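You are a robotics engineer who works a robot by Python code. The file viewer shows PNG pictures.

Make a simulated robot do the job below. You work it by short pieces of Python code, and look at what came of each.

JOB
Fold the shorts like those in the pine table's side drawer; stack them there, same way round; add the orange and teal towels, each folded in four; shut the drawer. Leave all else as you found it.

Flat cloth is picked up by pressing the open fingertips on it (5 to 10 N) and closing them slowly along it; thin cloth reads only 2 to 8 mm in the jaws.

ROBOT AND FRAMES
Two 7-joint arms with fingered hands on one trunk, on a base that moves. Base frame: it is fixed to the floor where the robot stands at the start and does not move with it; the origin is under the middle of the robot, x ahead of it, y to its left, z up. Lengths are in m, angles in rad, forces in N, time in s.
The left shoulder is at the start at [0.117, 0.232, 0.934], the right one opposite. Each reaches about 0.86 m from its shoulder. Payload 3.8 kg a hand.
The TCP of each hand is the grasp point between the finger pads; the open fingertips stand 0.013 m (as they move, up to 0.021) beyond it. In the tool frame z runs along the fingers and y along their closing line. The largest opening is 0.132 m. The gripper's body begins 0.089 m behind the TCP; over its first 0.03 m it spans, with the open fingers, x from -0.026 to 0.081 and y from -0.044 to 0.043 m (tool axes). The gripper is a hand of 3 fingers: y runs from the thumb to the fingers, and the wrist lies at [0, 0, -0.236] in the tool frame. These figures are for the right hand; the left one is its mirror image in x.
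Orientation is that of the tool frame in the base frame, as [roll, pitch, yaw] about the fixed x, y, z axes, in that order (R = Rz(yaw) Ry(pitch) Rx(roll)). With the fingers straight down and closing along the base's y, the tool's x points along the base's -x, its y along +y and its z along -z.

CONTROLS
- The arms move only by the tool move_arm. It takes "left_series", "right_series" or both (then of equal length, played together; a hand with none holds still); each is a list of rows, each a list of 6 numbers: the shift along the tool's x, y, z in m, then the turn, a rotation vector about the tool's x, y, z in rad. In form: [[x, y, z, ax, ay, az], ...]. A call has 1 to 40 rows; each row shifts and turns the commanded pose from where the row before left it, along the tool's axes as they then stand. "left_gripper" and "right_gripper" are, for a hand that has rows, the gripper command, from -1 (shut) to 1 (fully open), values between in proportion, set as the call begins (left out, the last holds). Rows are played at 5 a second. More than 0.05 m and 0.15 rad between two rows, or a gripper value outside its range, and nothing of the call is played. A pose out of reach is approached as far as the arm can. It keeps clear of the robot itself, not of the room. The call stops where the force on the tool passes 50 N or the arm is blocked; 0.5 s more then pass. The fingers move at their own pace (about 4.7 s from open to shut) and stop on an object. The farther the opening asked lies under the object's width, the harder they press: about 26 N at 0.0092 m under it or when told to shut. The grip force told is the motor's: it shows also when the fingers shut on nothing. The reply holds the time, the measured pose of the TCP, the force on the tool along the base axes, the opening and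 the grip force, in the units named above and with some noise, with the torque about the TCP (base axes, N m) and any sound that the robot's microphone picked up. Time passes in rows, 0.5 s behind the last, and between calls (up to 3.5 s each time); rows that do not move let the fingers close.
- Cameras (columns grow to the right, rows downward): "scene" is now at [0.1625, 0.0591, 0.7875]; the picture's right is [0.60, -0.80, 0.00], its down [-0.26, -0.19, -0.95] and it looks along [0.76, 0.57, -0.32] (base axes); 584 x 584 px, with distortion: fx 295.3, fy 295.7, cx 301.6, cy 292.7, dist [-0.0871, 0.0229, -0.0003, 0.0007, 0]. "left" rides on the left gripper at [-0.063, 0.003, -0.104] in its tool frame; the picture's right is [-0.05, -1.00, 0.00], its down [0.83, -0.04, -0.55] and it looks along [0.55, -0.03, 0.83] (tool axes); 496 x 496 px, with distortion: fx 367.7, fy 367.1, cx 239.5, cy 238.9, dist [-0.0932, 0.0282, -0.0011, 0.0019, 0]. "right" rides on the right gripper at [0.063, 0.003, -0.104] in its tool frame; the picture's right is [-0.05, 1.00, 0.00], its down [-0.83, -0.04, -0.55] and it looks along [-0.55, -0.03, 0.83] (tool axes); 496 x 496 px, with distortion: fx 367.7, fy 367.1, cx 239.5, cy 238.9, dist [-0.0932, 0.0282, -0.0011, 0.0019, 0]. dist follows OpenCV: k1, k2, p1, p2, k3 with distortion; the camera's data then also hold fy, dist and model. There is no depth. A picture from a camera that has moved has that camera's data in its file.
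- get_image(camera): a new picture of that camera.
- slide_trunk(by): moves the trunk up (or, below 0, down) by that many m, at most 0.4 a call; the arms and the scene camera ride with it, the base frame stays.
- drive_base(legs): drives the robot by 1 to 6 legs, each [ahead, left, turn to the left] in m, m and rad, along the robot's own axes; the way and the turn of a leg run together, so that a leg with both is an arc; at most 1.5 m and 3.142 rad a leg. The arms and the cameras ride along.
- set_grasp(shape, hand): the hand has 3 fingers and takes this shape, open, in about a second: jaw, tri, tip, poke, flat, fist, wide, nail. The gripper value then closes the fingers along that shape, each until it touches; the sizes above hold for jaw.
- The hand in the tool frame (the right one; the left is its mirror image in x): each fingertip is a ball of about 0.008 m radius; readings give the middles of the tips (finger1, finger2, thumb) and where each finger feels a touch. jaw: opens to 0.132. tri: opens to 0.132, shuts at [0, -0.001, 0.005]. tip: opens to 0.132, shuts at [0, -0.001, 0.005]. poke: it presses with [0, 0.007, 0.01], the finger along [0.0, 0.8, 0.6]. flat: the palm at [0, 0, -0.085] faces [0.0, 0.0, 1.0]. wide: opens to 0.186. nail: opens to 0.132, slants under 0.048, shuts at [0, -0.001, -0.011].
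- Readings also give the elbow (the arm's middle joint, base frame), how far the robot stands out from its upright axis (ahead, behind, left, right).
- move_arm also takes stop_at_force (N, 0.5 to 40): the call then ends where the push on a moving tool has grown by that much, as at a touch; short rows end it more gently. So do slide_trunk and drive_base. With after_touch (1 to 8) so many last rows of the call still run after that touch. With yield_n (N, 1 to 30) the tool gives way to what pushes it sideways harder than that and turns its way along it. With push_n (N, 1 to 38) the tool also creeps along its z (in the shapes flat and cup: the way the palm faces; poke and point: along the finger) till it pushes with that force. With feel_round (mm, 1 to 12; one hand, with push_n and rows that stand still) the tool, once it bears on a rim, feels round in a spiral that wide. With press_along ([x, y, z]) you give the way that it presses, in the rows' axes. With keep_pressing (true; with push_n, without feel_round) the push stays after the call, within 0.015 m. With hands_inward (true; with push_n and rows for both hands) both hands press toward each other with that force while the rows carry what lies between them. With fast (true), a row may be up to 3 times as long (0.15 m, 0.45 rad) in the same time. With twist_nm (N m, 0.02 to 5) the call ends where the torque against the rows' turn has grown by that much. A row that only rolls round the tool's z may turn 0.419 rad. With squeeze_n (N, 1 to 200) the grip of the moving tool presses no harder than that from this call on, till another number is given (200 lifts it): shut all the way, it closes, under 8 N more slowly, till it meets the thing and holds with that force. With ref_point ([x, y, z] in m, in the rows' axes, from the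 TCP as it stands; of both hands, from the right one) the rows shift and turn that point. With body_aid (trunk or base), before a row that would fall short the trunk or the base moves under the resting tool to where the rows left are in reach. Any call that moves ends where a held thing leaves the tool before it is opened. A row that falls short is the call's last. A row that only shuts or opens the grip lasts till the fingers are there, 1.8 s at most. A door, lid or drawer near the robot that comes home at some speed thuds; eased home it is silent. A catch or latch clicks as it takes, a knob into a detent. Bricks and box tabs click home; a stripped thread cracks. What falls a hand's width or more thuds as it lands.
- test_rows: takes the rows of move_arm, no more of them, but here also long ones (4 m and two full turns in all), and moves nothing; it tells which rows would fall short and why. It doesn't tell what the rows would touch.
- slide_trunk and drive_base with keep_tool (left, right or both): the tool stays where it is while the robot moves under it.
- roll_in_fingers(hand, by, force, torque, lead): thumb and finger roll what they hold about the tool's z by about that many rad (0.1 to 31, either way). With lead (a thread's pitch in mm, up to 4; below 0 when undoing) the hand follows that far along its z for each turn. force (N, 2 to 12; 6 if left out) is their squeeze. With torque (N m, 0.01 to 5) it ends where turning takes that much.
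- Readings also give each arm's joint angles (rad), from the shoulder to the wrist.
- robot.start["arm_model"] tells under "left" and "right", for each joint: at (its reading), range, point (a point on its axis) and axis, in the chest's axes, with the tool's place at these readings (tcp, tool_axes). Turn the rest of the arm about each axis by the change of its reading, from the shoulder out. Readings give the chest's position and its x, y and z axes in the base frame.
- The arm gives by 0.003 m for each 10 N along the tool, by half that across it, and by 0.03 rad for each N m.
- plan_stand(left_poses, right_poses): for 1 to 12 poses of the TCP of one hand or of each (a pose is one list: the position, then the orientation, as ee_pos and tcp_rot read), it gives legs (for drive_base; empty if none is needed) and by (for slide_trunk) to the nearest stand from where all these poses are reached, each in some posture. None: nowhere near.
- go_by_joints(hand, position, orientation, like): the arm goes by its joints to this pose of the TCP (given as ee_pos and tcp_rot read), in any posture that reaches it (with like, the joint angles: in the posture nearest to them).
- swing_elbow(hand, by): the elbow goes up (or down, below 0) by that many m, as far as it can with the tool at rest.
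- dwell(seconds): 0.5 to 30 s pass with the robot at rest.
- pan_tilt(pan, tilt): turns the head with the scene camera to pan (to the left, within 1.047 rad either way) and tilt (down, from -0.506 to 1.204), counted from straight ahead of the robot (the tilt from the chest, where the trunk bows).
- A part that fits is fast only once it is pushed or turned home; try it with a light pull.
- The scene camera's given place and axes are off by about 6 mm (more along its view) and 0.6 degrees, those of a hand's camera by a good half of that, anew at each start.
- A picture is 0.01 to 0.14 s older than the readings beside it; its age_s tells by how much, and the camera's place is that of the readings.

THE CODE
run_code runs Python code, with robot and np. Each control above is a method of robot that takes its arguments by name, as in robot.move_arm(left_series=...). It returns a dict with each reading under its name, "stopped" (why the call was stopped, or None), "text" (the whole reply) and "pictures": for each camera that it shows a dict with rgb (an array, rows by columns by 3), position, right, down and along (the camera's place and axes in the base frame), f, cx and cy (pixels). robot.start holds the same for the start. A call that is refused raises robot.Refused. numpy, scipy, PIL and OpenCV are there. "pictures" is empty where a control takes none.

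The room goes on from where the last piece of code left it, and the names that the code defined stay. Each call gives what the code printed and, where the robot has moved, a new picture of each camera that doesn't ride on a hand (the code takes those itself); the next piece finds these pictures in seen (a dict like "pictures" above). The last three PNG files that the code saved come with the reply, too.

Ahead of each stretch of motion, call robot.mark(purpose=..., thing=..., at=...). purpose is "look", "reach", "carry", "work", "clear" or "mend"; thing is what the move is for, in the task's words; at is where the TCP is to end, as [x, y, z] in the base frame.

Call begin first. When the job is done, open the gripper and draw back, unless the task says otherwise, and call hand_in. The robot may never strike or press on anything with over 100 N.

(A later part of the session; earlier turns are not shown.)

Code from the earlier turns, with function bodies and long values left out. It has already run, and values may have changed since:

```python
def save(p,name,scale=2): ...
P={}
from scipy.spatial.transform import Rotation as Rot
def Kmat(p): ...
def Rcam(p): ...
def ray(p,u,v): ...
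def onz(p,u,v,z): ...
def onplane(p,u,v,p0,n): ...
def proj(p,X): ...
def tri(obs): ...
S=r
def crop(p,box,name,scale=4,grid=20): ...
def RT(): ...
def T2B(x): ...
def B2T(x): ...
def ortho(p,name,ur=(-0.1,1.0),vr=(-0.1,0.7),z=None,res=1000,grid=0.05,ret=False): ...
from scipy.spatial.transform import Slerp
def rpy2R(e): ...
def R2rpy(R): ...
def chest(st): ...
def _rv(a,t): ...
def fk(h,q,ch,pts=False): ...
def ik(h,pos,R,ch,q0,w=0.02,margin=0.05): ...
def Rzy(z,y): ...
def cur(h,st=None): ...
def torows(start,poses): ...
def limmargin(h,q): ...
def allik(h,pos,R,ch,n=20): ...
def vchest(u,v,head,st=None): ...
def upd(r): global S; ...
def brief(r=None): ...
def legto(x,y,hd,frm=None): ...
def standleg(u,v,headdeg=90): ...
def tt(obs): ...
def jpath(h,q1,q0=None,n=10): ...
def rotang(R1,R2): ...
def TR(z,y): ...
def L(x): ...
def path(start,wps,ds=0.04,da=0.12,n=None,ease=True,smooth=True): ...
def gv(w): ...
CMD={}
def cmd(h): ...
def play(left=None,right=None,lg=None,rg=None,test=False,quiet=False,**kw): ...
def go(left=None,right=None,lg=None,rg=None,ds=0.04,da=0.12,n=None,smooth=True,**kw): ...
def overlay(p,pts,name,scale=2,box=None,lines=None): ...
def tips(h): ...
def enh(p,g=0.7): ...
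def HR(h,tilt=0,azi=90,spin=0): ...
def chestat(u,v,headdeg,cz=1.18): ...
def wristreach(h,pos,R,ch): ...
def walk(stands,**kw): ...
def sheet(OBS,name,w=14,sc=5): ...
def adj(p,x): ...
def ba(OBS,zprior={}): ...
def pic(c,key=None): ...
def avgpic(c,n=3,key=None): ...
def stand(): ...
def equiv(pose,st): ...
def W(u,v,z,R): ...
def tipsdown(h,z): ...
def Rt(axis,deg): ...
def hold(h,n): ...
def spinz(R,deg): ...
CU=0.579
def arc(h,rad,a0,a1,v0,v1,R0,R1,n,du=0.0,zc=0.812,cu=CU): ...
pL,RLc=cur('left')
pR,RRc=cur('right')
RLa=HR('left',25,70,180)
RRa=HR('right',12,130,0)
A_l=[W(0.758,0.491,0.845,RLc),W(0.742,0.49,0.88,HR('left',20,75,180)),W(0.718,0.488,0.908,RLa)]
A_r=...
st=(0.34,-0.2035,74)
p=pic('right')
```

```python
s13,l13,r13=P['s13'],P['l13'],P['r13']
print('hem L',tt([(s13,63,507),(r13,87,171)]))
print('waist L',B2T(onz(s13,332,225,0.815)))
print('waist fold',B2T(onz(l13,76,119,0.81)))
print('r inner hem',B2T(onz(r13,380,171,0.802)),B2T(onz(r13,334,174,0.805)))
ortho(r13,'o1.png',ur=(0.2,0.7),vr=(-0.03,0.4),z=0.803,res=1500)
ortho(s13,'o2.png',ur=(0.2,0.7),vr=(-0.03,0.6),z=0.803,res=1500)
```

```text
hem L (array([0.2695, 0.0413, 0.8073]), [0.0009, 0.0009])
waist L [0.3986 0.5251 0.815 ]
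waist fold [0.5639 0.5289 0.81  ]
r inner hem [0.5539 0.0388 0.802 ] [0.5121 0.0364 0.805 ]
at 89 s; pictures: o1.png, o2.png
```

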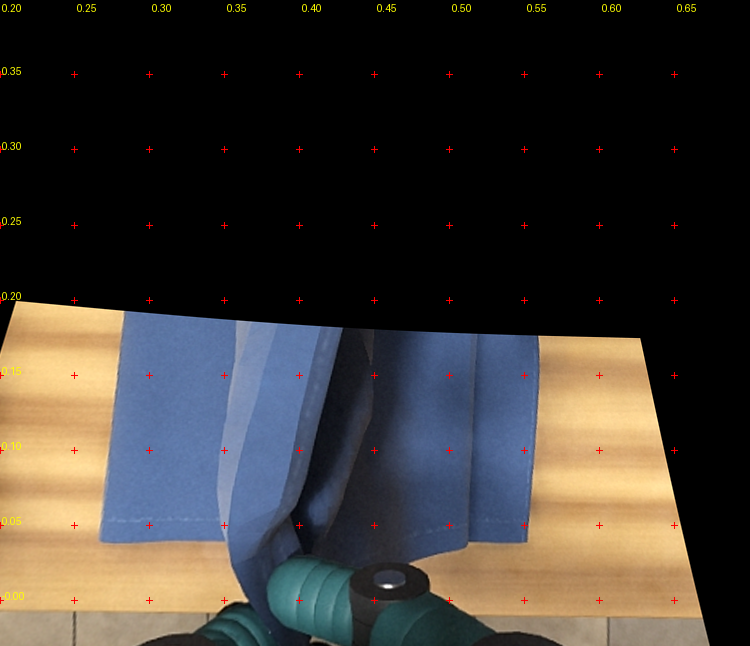

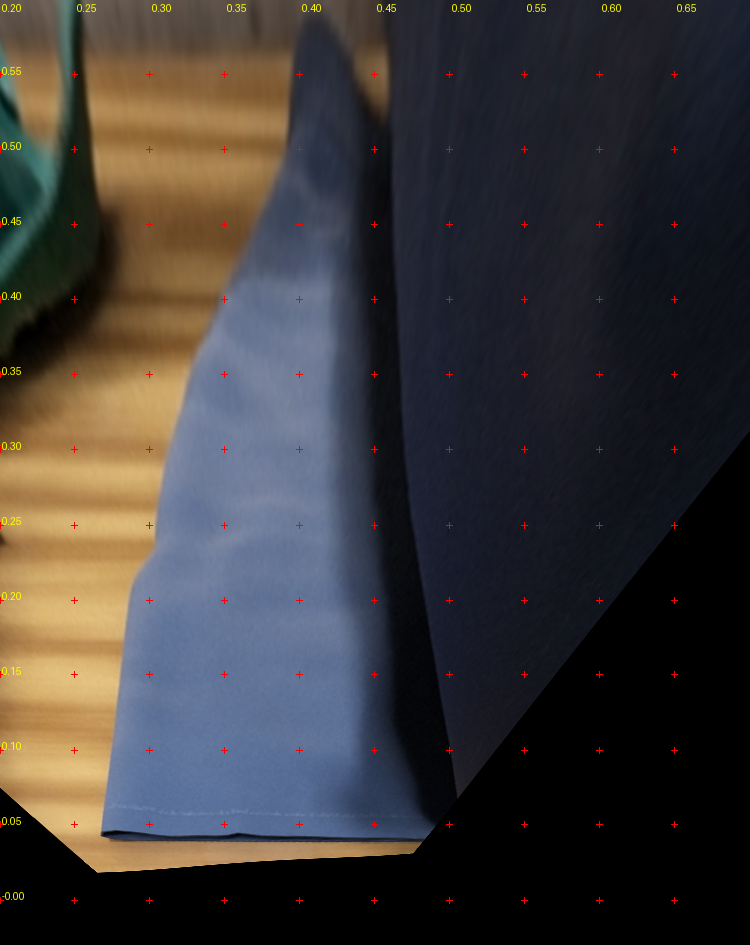

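```python
r=upd(robot.pan_tilt(pan=-0.15,tilt=0.6))
s14=avgpic('scene',3,'s14');crop(enh(s14,0.55),(0,0,584,584),'a.png',2,grid=40)
crop(enh(r13,0.6),(200,0,496,250),'b.png',4)
```

```text
at 90 s; pictures: scene, a.png, b.png
```

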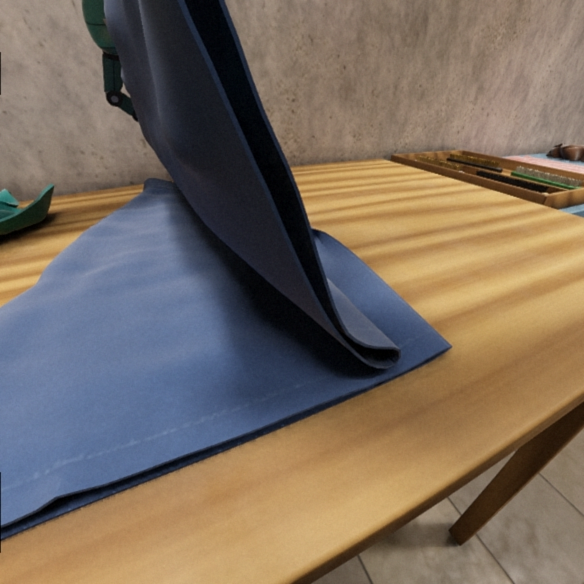

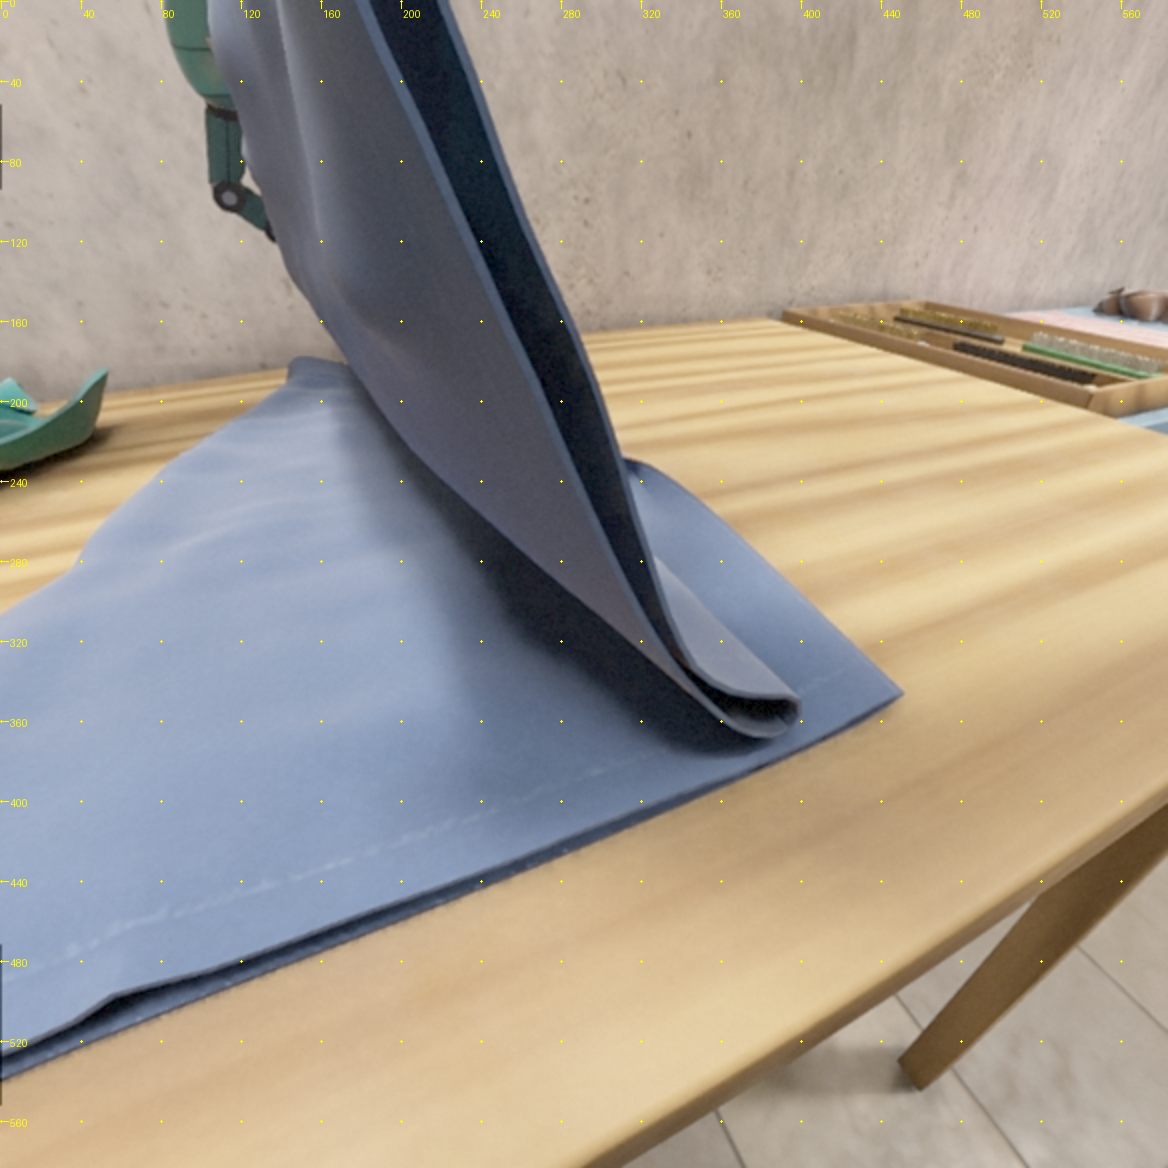

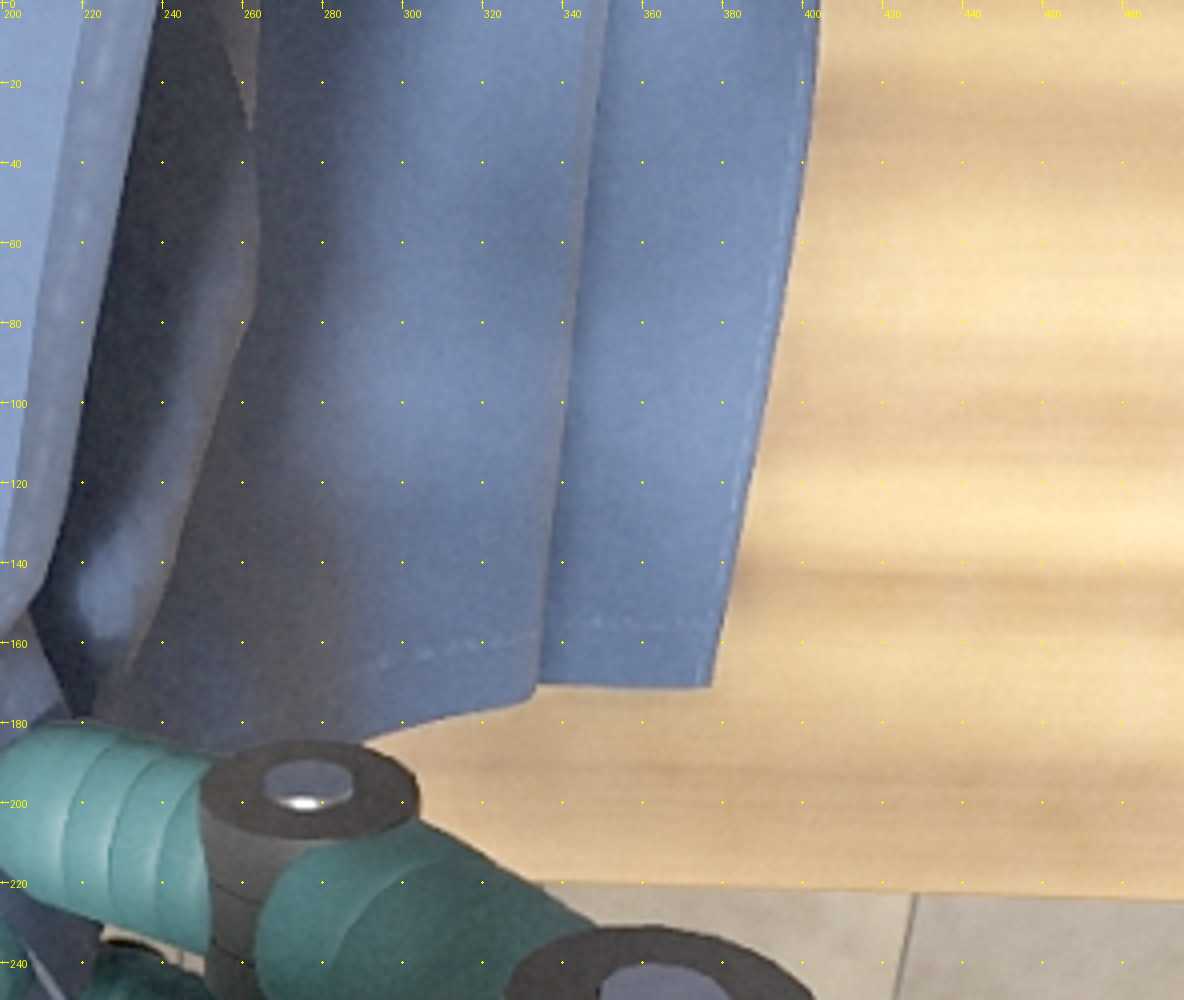

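```python
robot.mark(purpose="work",thing="shorts (line up the centre fold)",at=L(T2B([0.535,0.075,1.058])))
_,RLa=cur('left');_,RRa=cur('right')
wl=[W(0.50,0.49,0.922,HR('left',28,65,180))];wr=[W(0.49,0.076,1.058,RRa),W(0.54,0.076,1.058,RRa)]
play(left=wl+wl,right=wr,test=True)
r=go(left=wl,right=wr,n=6)
s15=avgpic('scene',2,'s15');crop(enh(s15,0.55),(0,0,584,584),'a.png',2,grid=40);save(pic('right','r15'),'b.png',1);save(pic('left','l15'),'c.png',1)
```

```text
TEST: every row is in reach
t 91.9 stopped: None
  left T [0.5    0.4895 0.9225] F [ 0.203  -1.4625 -0.1   ] w 0.0074 gf 26.2 q [1.88, 0.648, -0.998, 1.21, 1.075, -1.443, -0.368]
  right T [0.54   0.0756 1.0572] F [-0.3207  1.7196 -1.4   ] w 0.0038 gf 25.3 q [2.704, 1.36, -1.492, 2.323, 2.218, -1.363, 2.801]
  base T [ 0.3545 -0.2119] head 73.8 chest z 1.0778
   left joints allow a turn about the tool's z of [2.618, -4.363]
   right joints allow a turn about the tool's z of [0.175, -6.109]
   stops so far 1
at 93 s; pictures: scene, a.png, b.png, c.png
```

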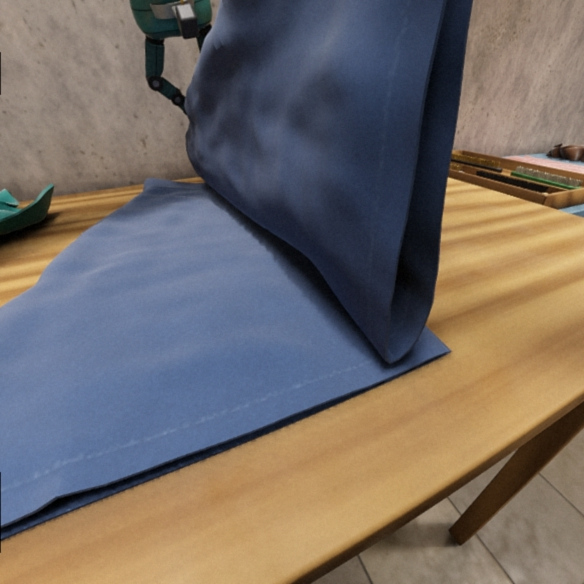

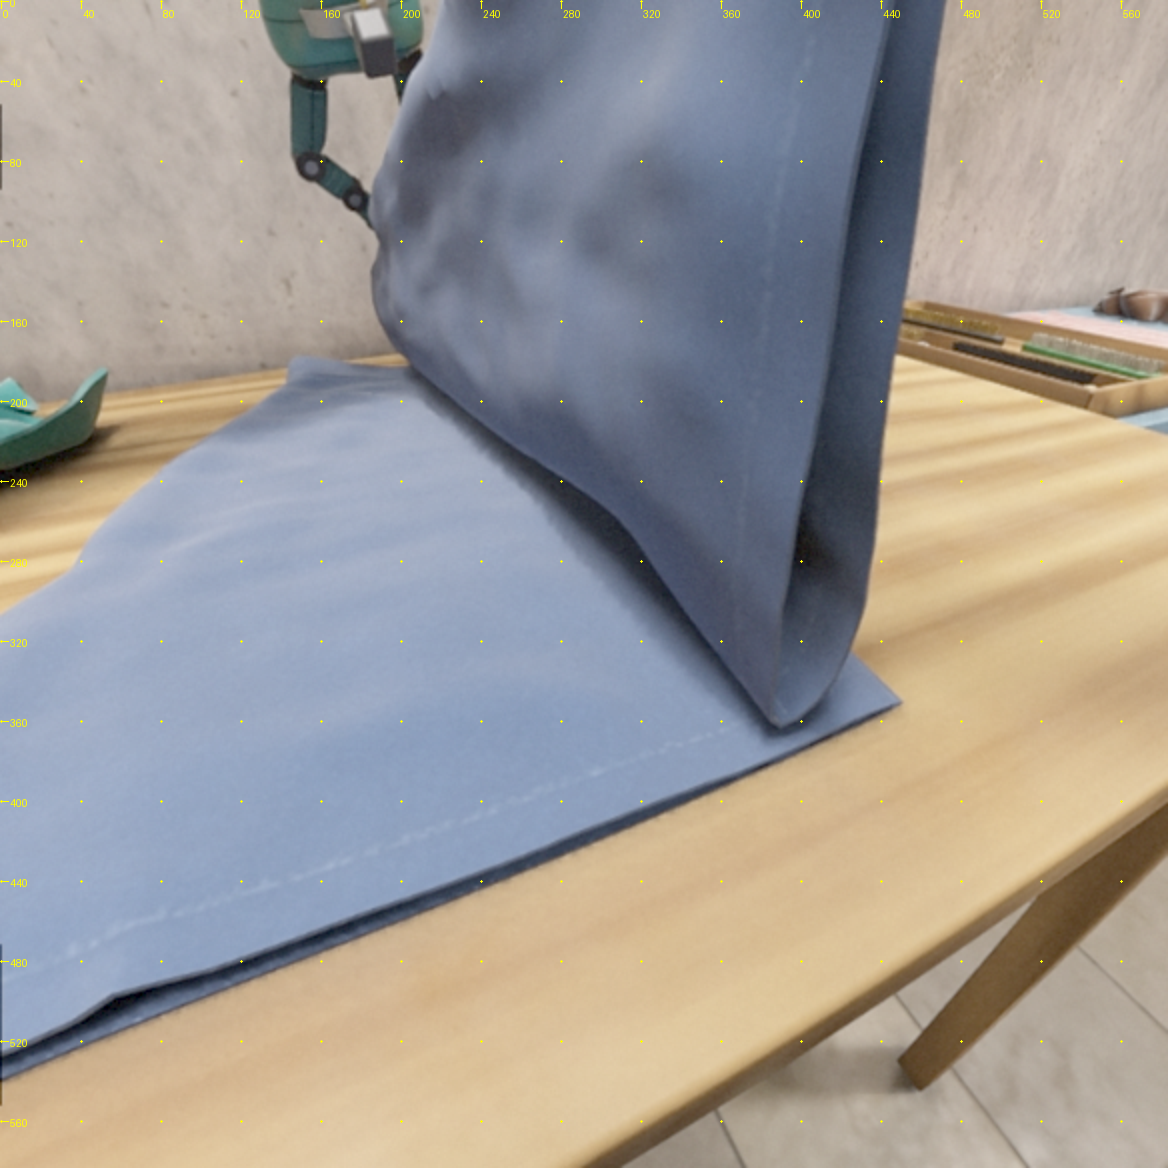

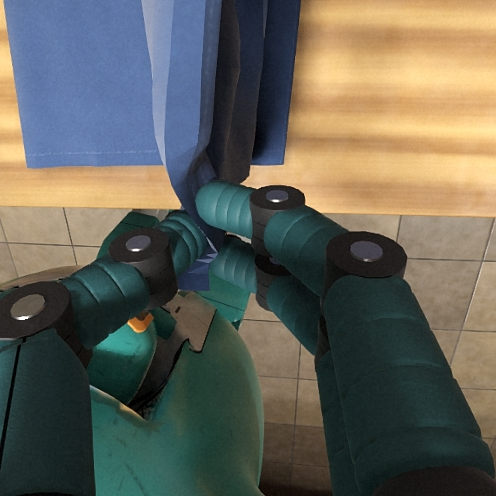

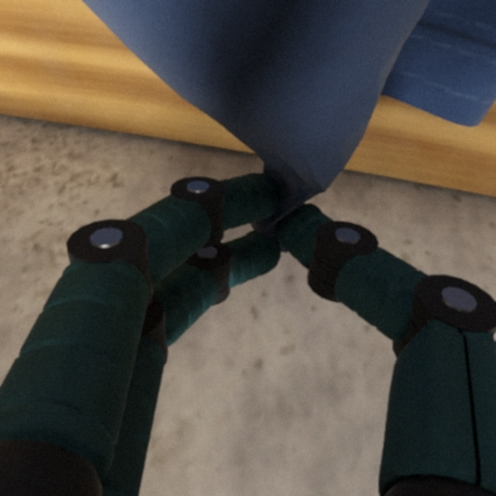

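```python
for uv in [(390,361),(350,310),(310,260),(250,220),(203,181)]: print(B2T(onz(s15,*uv,0.807)))
print('lower corners',B2T(onz(s15,450,351,0.801)),B2T(onz(P['l15'],478,125,0.812)))
wl=[W(0.535,0.487,0.945,HR('left',30,60,180))];wr=[W(0.56,0.08,1.075,RRa),W(0.582,0.082,1.075,RRa)]
play(left=wl+wl,right=wr,test=True)
r=go(left=wl,right=wr,n=4)
s16=avgpic('scene',2,'s16');crop(enh(s16,0.55),(0,0,584,584),'a.png',2,grid=40);save(pic('right','r16'),'b.png',1)
```

```text
[0.5125 0.047  0.807 ]
[0.5173 0.0942 0.807 ]
[0.5244 0.1676 0.807 ]
[0.5061 0.283  0.807 ]
[0.4882 0.5004 0.807 ]
lower corners [0.5539 0.0413 0.801 ] [0.3969 0.5148 0.812 ]
TEST: every row is in reach
t 94.0 stopped: None
  left T [0.5354 0.4868 0.9452] F [ 0.3989 -0.3617 -0.7   ] w 0.007 gf 26.0 q [1.925, 0.583, -0.977, 1.138, 1.07, -1.419, -0.365]
  right T [0.5823 0.0822 1.0744] F [-0.1418  0.4795 -1.    ] w 0.0038 gf 25.9 q [2.637, 1.475, -1.428, 2.267, 2.229, -1.48, 2.67]
  base T [ 0.3546 -0.2119] head 73.8 chest z 1.0782
   left joints allow a turn about the tool's z of [2.618, -4.363]
   right joints allow a turn about the tool's z of [0.349, -5.934]
   stops so far 1
at 95 s; pictures: scene, a.png, b.png
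```

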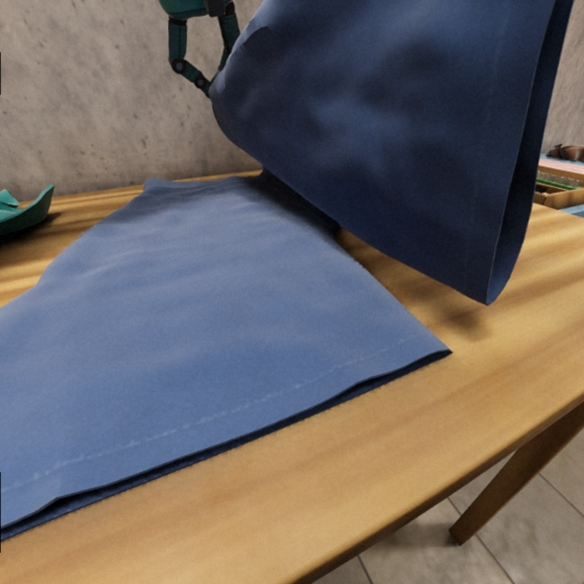

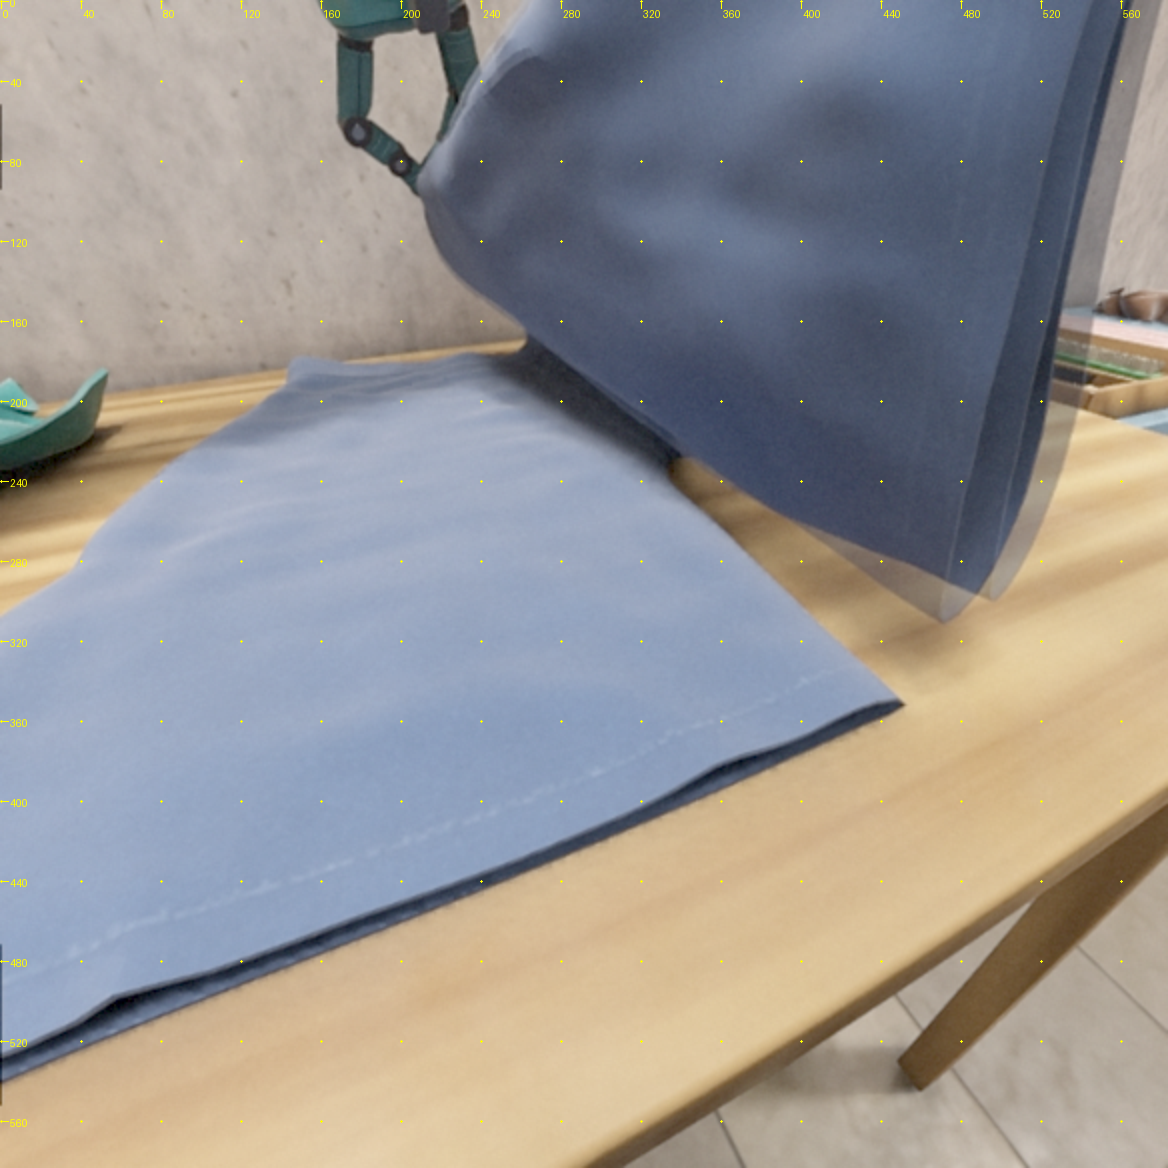

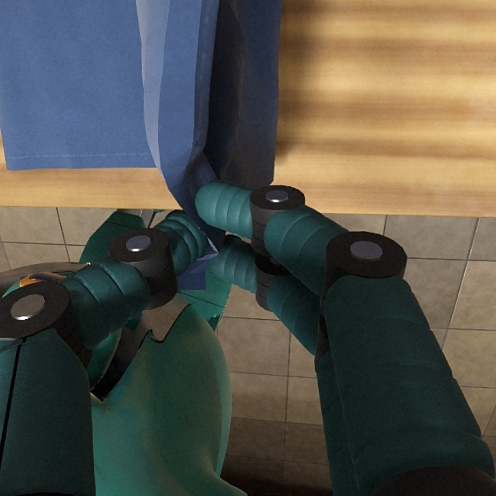

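```python
robot.mark(purpose="work",thing="shorts (lay right half on left)",at=L(T2B([0.312,0.072,0.835])))
RLe=HR('left',36,40,180);RRe=HR('right',14,0,0)
wl=[W(0.528,0.488,0.93,HR('left',30,60,180)),W(0.515,0.489,0.915,HR('left',31,55,180)),W(0.48,0.49,0.88,HR('left',34,48,180)),W(0.455,0.491,0.855,RLe),W(0.44,0.491,0.84,RLe)]
wr=[W(0.562,0.078,1.048,RRa),W(0.525,0.075,1.022,HR('right',8,130,0)),W(0.44,0.074,0.945,HR('right',0,0,0)),W(0.365,0.073,0.878,HR('right',9,0,0)),W(0.318,0.073,0.84,RRe)]
def sync(wl,wr,ns):
    out={'left':[],'right':[]}
    for h,w in(('left',wl),('right',wr)):
        if w is None: out[h]=None;continue
        prev=cmd(h)
        for (p,R),n in zip(w,ns):
            sl=Slerp([0,1],Rot.from_matrix([prev[1],R]))
            for t in np.linspace(0,1,n+1)[1:]: out[h].append((prev[0]+(p-prev[0])*t,sl(t).as_matrix()))
            prev=(p,R)
    return out['left'],out['right']
a,b=sync(wl,wr,[2,2,5,4,4])
t=play(a,b,test=True)
if 'every row' in t['text']:
    r=play(a,b)
    s17=avgpic('scene',1,'s17');crop(enh(s17,0.7),(0,0,584,584),'a.png',2,grid=40);save(pic('right','r17'),'b.png',1);save(pic('left','l17'),'c.png',1)
```

```text
TEST: every row is in reach
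t 99.0 stopped: None
  left T [0.4397 0.4903 0.8412] F [ 0.1921 -1.7785 -0.9   ] w 0.0067 gf 26.2 q [1.52, 0.881, -0.862, 1.468, 1.129, -1.105, -0.431]
  right T [0.3182 0.0725 0.8394] F [0.3703 1.5694 0.2   ] w 0.0035 gf 25.7 q [2.955, 0.014, -1.984, 1.805, 2.45, -0.883, 3.012]
  base T [ 0.3545 -0.2119] head 73.8 chest z 1.0783
   left joints allow a turn about the tool's z of [2.618, -4.014]
   right joints allow a turn about the tool's z of [0.0, -6.283]
   stops so far 1
at 100 s; pictures: scene, a.png, b.png, c.png
```

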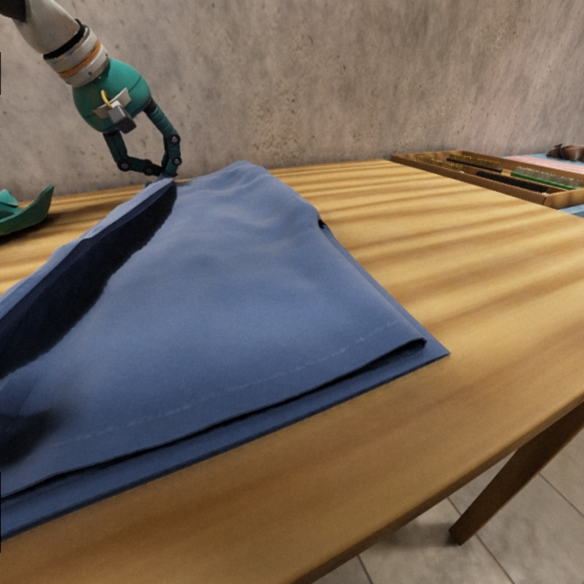

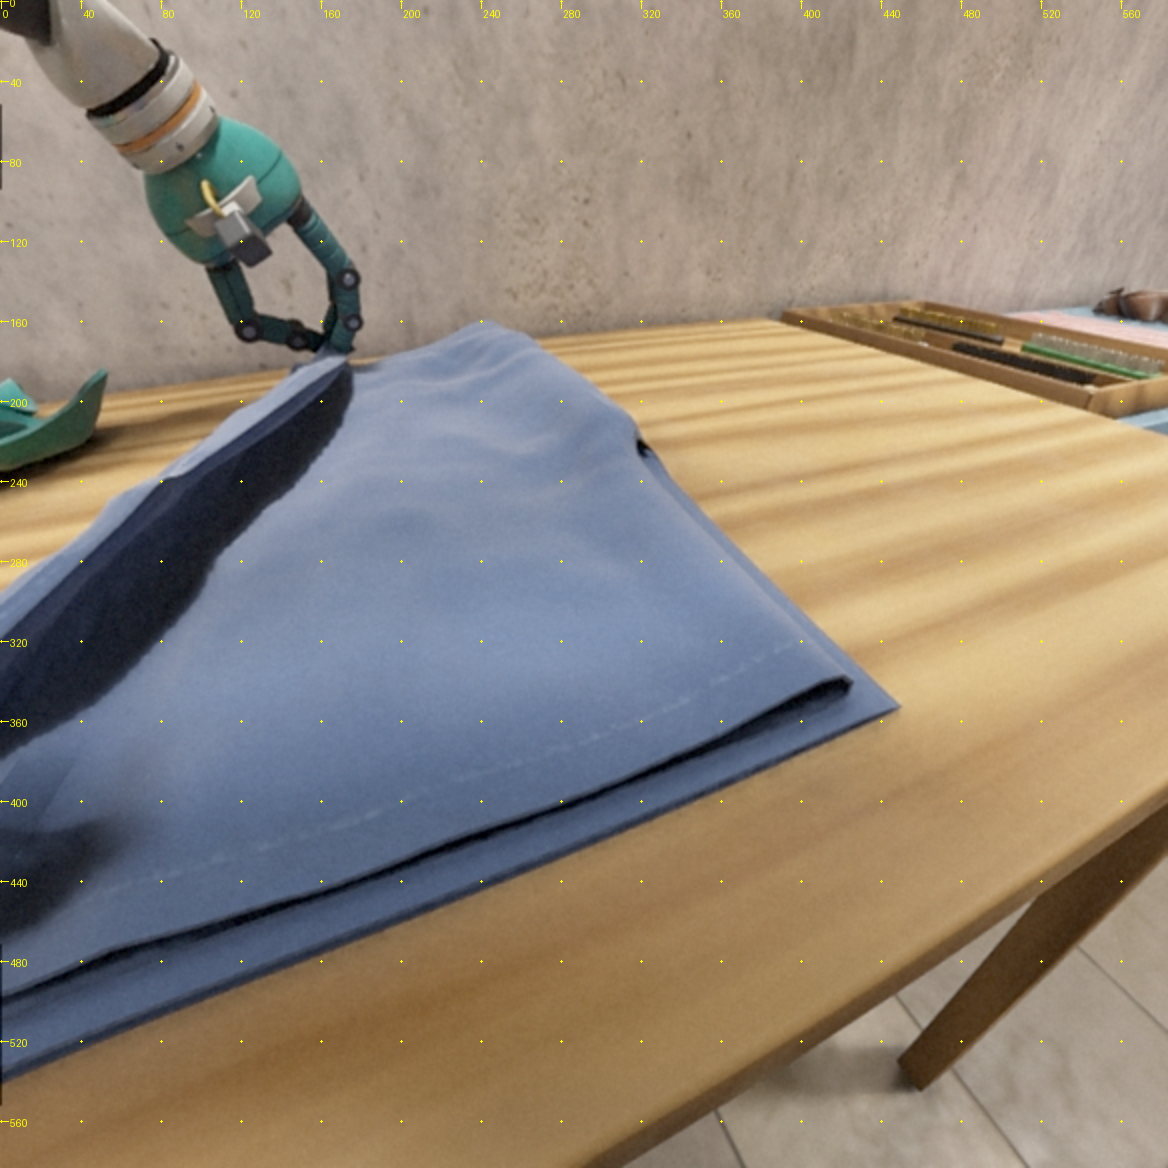

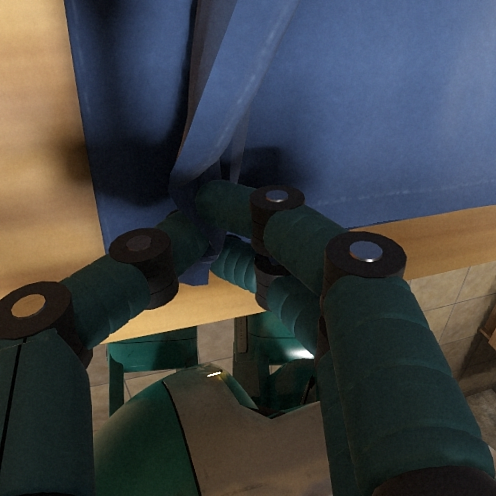

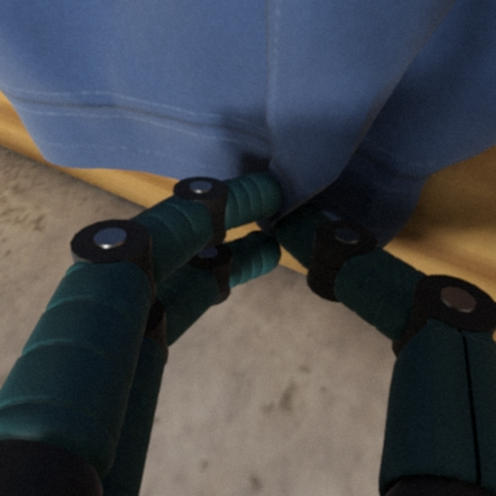

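```python
r=go(left=[W(0.432,0.489,0.833,RLe)],right=[W(0.31,0.072,0.829,RRe)],n=2,quiet=True)
robot.mark(purpose="clear",thing="shorts (let go, brushing the seam flat)",at=L(T2B([0.26,0.08,0.87])))
wl=[W(0.432,0.489,0.833,RLe),W(0.385,0.485,0.833,RLe),W(0.37,0.47,0.875,RLe)]
wr=[W(0.31,0.072,0.829,RRe),W(0.265,0.074,0.829,RRe),W(0.265,0.085,0.885,HR('right',5,0,0))]
a,b=sync(wl,wr,[3,5,3])
t=play(a,b,test=True)
if 'every row' in t['text']:
    r=play(a,b,lg=gv(0.03),rg=gv(0.03))
    s17=avgpic('scene',1,'s17');crop(enh(s17,0.7),(0,0,584,584),'a.png',2,grid=40);save(pic('right','r17'),'b.png',1);save(pic('left','l17'),'c.png',1)
```

```text
TEST: every row is in reach
t 103.7 stopped: None
  left T [0.3697 0.4693 0.8751] F [ 0.1983  0.2463 -0.6   ] w 0.0298 gf 0.0 q [1.452, 1.11, -0.794, 1.686, 1.243, -1.129, -0.428]
  right T [0.265  0.0845 0.8853] F [-0.5732 -0.1069  0.6   ] w 0.0304 gf 0.1 q [2.913, 0.099, -1.857, 1.716, 2.421, -0.942, 3.012]
  base T [ 0.3546 -0.2119] head 73.8 chest z 1.0778
   left joints allow a turn about the tool's z of [2.618, -3.84]
   right joints allow a turn about the tool's z of [0.0, -6.283]
   stops so far 1
at 104 s; pictures: scene, a.png, b.png, c.png
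```

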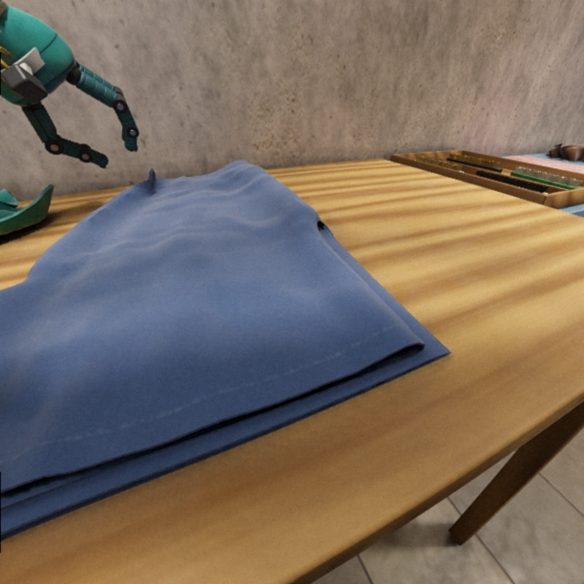

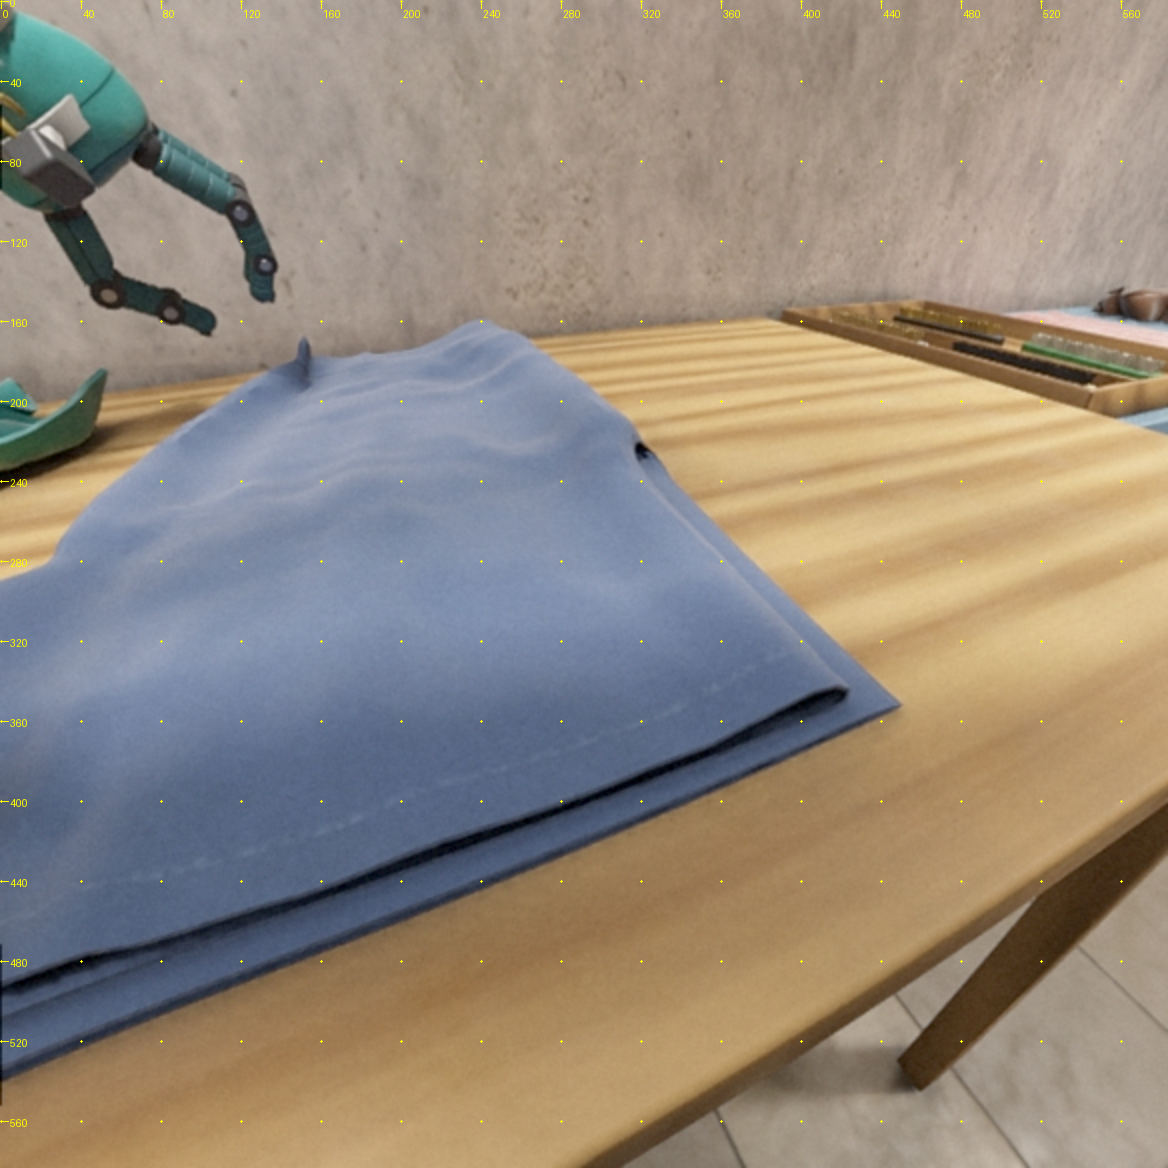

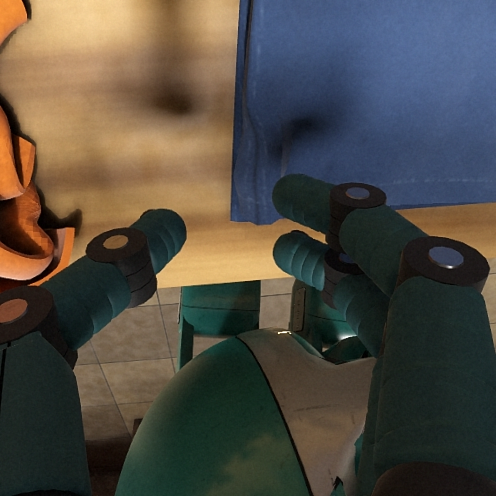

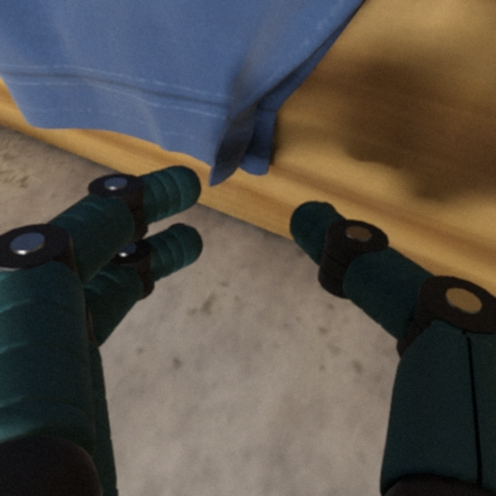

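```python
def HV(h,tilt=0,azi=0,yaz=90):
    """fingers down, thumb->fingers along table azimuth yaz, leaning tilt toward azi"""
    return HR(h,tilt,azi,yaz-180 if h=='left' else yaz)
robot.mark(purpose="reach",thing="shorts (waistband)",at=L(T2B([0.565,0.50,0.82])))
st=(0.49,-0.17,90)
wl=[(T2B([0.35,0.44,0.93]),HV('left',30,30,30)),equiv(W(0.24,0.40,0.96,HV('left',20,20,90)),st)]
wr=[W(0.36,0.14,0.97,HV('right',5,180,30)),equiv(W(0.44,0.27,1.06,HV('right',30,180,90)),st)]
gl=[equiv(W(0.43,0.505,0.82,HV('left',15,0,90)),st)];gr=[equiv(W(0.565,0.505,0.82,HV('right',15,180,90)),st)]
play(left=wl+gl,right=wr+gr,test=True)
for h,g in(('left',gl),('right',gr)): print(wristreach(h,*g[0],chest(S)))
```

```text
TEST: every row is in reach
0.5973718657217231
0.5920081108647
at 104 s; pictures: scene
```

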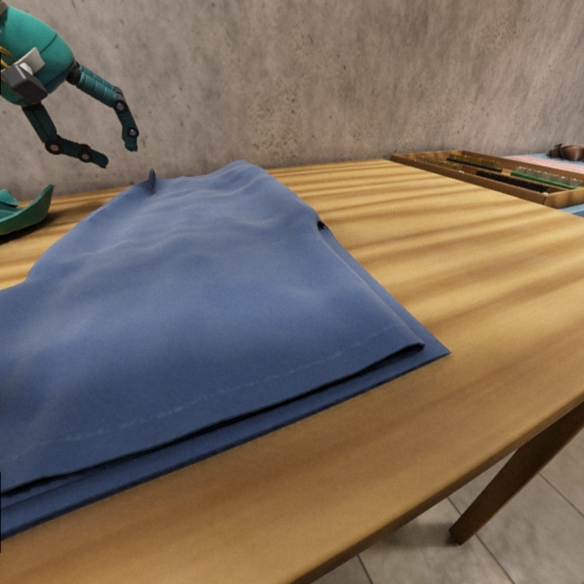

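```python
r=go(left=wl,right=wr,lg=gv(0.045),rg=gv(0.07),da=0.14,quiet=True)
r=walk([st])
r=upd(robot.pan_tilt(pan=0.0,tilt=0.45))
s18=avgpic('scene',2,'s18');r18=avgpic('right',2,'r18');l18=avgpic('left',2,'l18')
save(r18,'a.png');ortho(r18,'o1.png',ur=(0.2,0.7),vr=(-0.03,0.6),z=0.81,res=1600);ortho(l18,'o2.png',ur=(0.2,0.7),vr=(0.2,0.6),z=0.81,res=1600)
```

```text
t 108.7 stopped: None
  left T [0.2342 0.4006 0.9606] F [ 0.2115 -0.292  -0.4   ] w 0.0438 gf 0.1 q [1.571, 1.269, -0.667, 1.6, 1.724, -1.632, 0.714]
  right T [0.435  0.2721 1.0601] F [-0.316   0.0108  0.3   ] w 0.0694 gf 0.1 q [2.402, 1.021, -1.4, 1.848, 2.155, -1.112, 1.346]
  base T [ 0.4852 -0.1655] head 90.3 chest z 1.0786
   stops so far 1
at 110 s; pictures: scene, a.png, o1.png, o2.png
```

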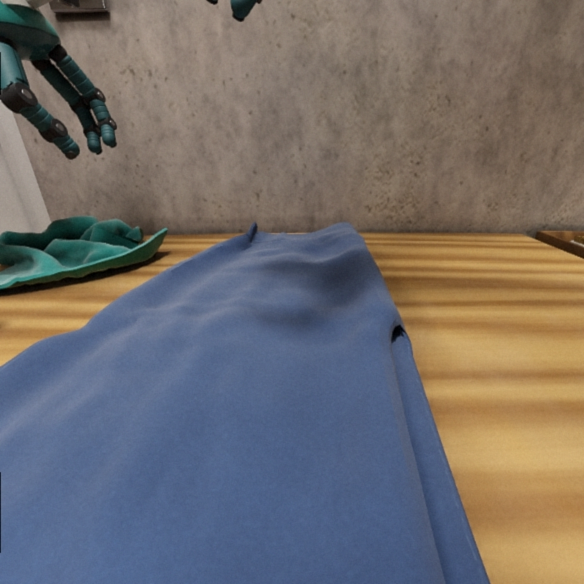

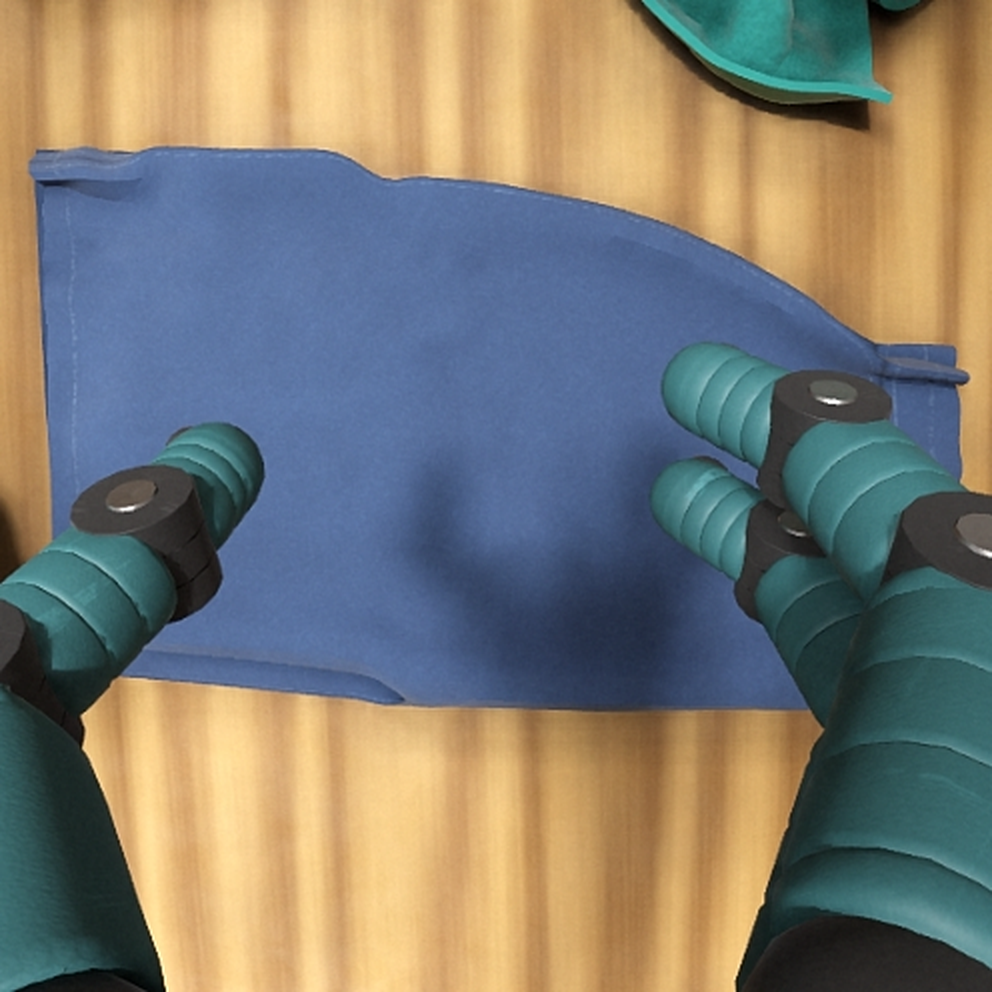

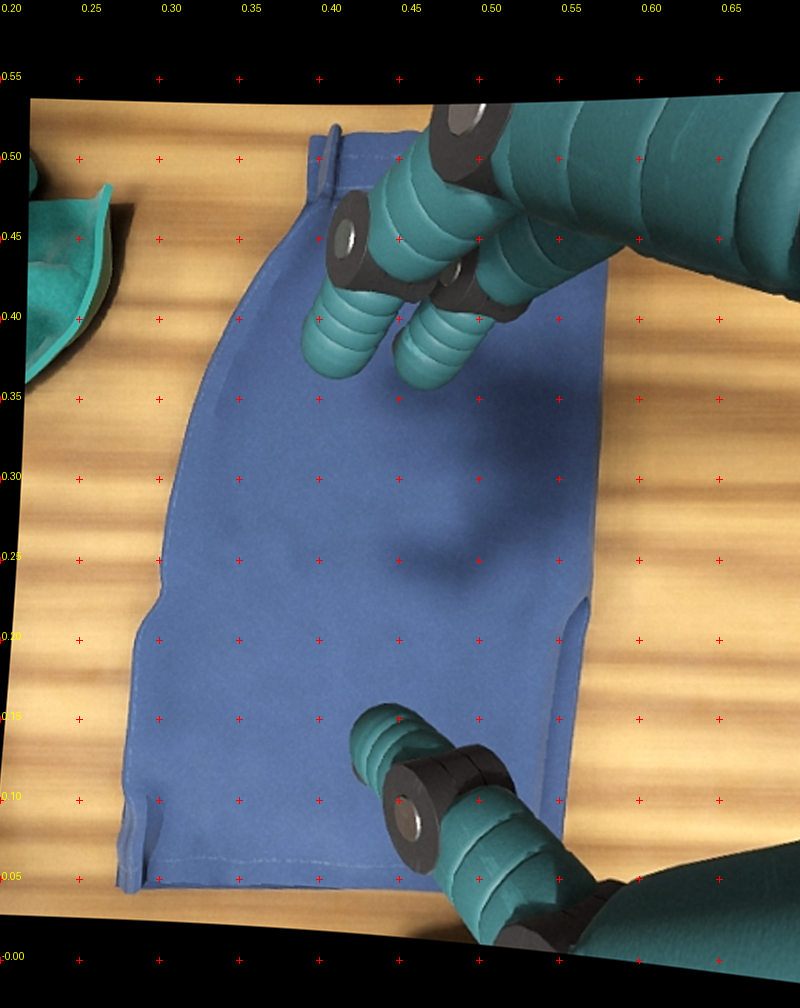

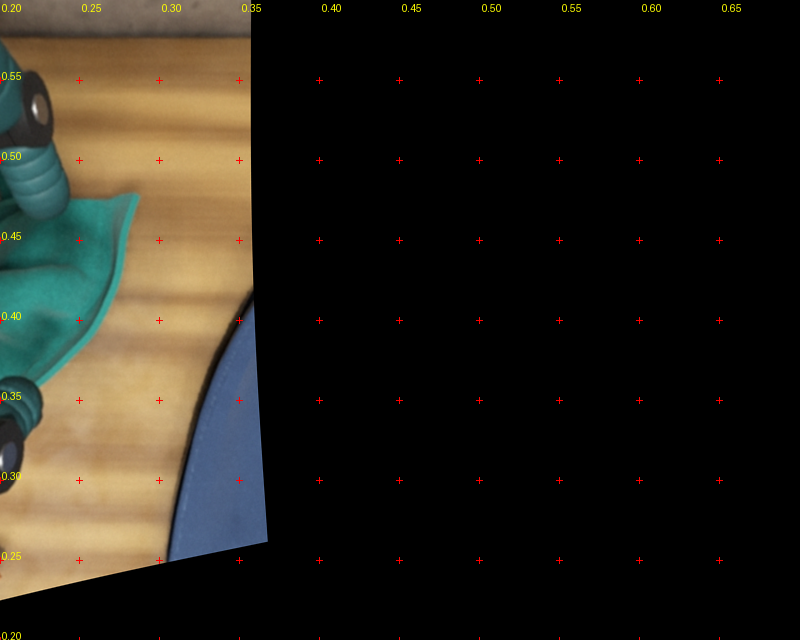

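```python
RL=HV('left',14,0,90);RR=HV('right',14,180,90)
wl=[W(0.37,0.47,0.90,HV('left',16,10,90)),W(0.432,0.499,0.86,RL)];wr=[W(0.54,0.42,0.94,HV('right',20,180,90)),W(0.563,0.499,0.86,RR)]
t=play(left=wl+[W(0.432,0.499,0.815,RL)],right=wr+[W(0.563,0.499,0.815,RR)],test=True)
if 'every row' in t['text']:
    r=go(left=wl,right=wr,lg=gv(0.045),rg=gv(0.045))
    overlay(avgpic('left',2,'l19'),tipsdown('left',0.805),'a.png');overlay(avgpic('right',2,'r19'),tipsdown('right',0.805),'b.png')
    print(B2T(tips('left')),B2T(tips('right')))
```

```text
TEST: every row is in reach
t 112.3 stopped: None
  left T [0.432  0.4986 0.8602] F [ 0.2355 -0.5143 -0.2   ] w 0.0438 gf 0.0 q [1.854, 0.532, -0.927, 0.812, 1.445, -1.587, 0.635]
  right T [0.5632 0.4981 0.8592] F [-0.1634 -0.1526  0.5   ] w 0.0454 gf 0.0 q [2.059, 0.726, -1.574, 0.932, 2.016, -1.304, 0.597]
  base T [ 0.4855 -0.1655] head 90.3 chest z 1.078
   left joints allow a turn about the tool's z of [3.491, -2.269]
   right joints allow a turn about the tool's z of [2.443, -3.491]
   stops so far 1
[[0.445  0.5277 0.8581]
 [0.4214 0.5289 0.853 ]
 [0.4335 0.4681 0.8563]] [[0.5503 0.5282 0.8579]
 [0.5742 0.5278 0.8516]
 [0.5624 0.4664 0.8561]]
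at 112 s; pictures: scene, a.png, b.png
```

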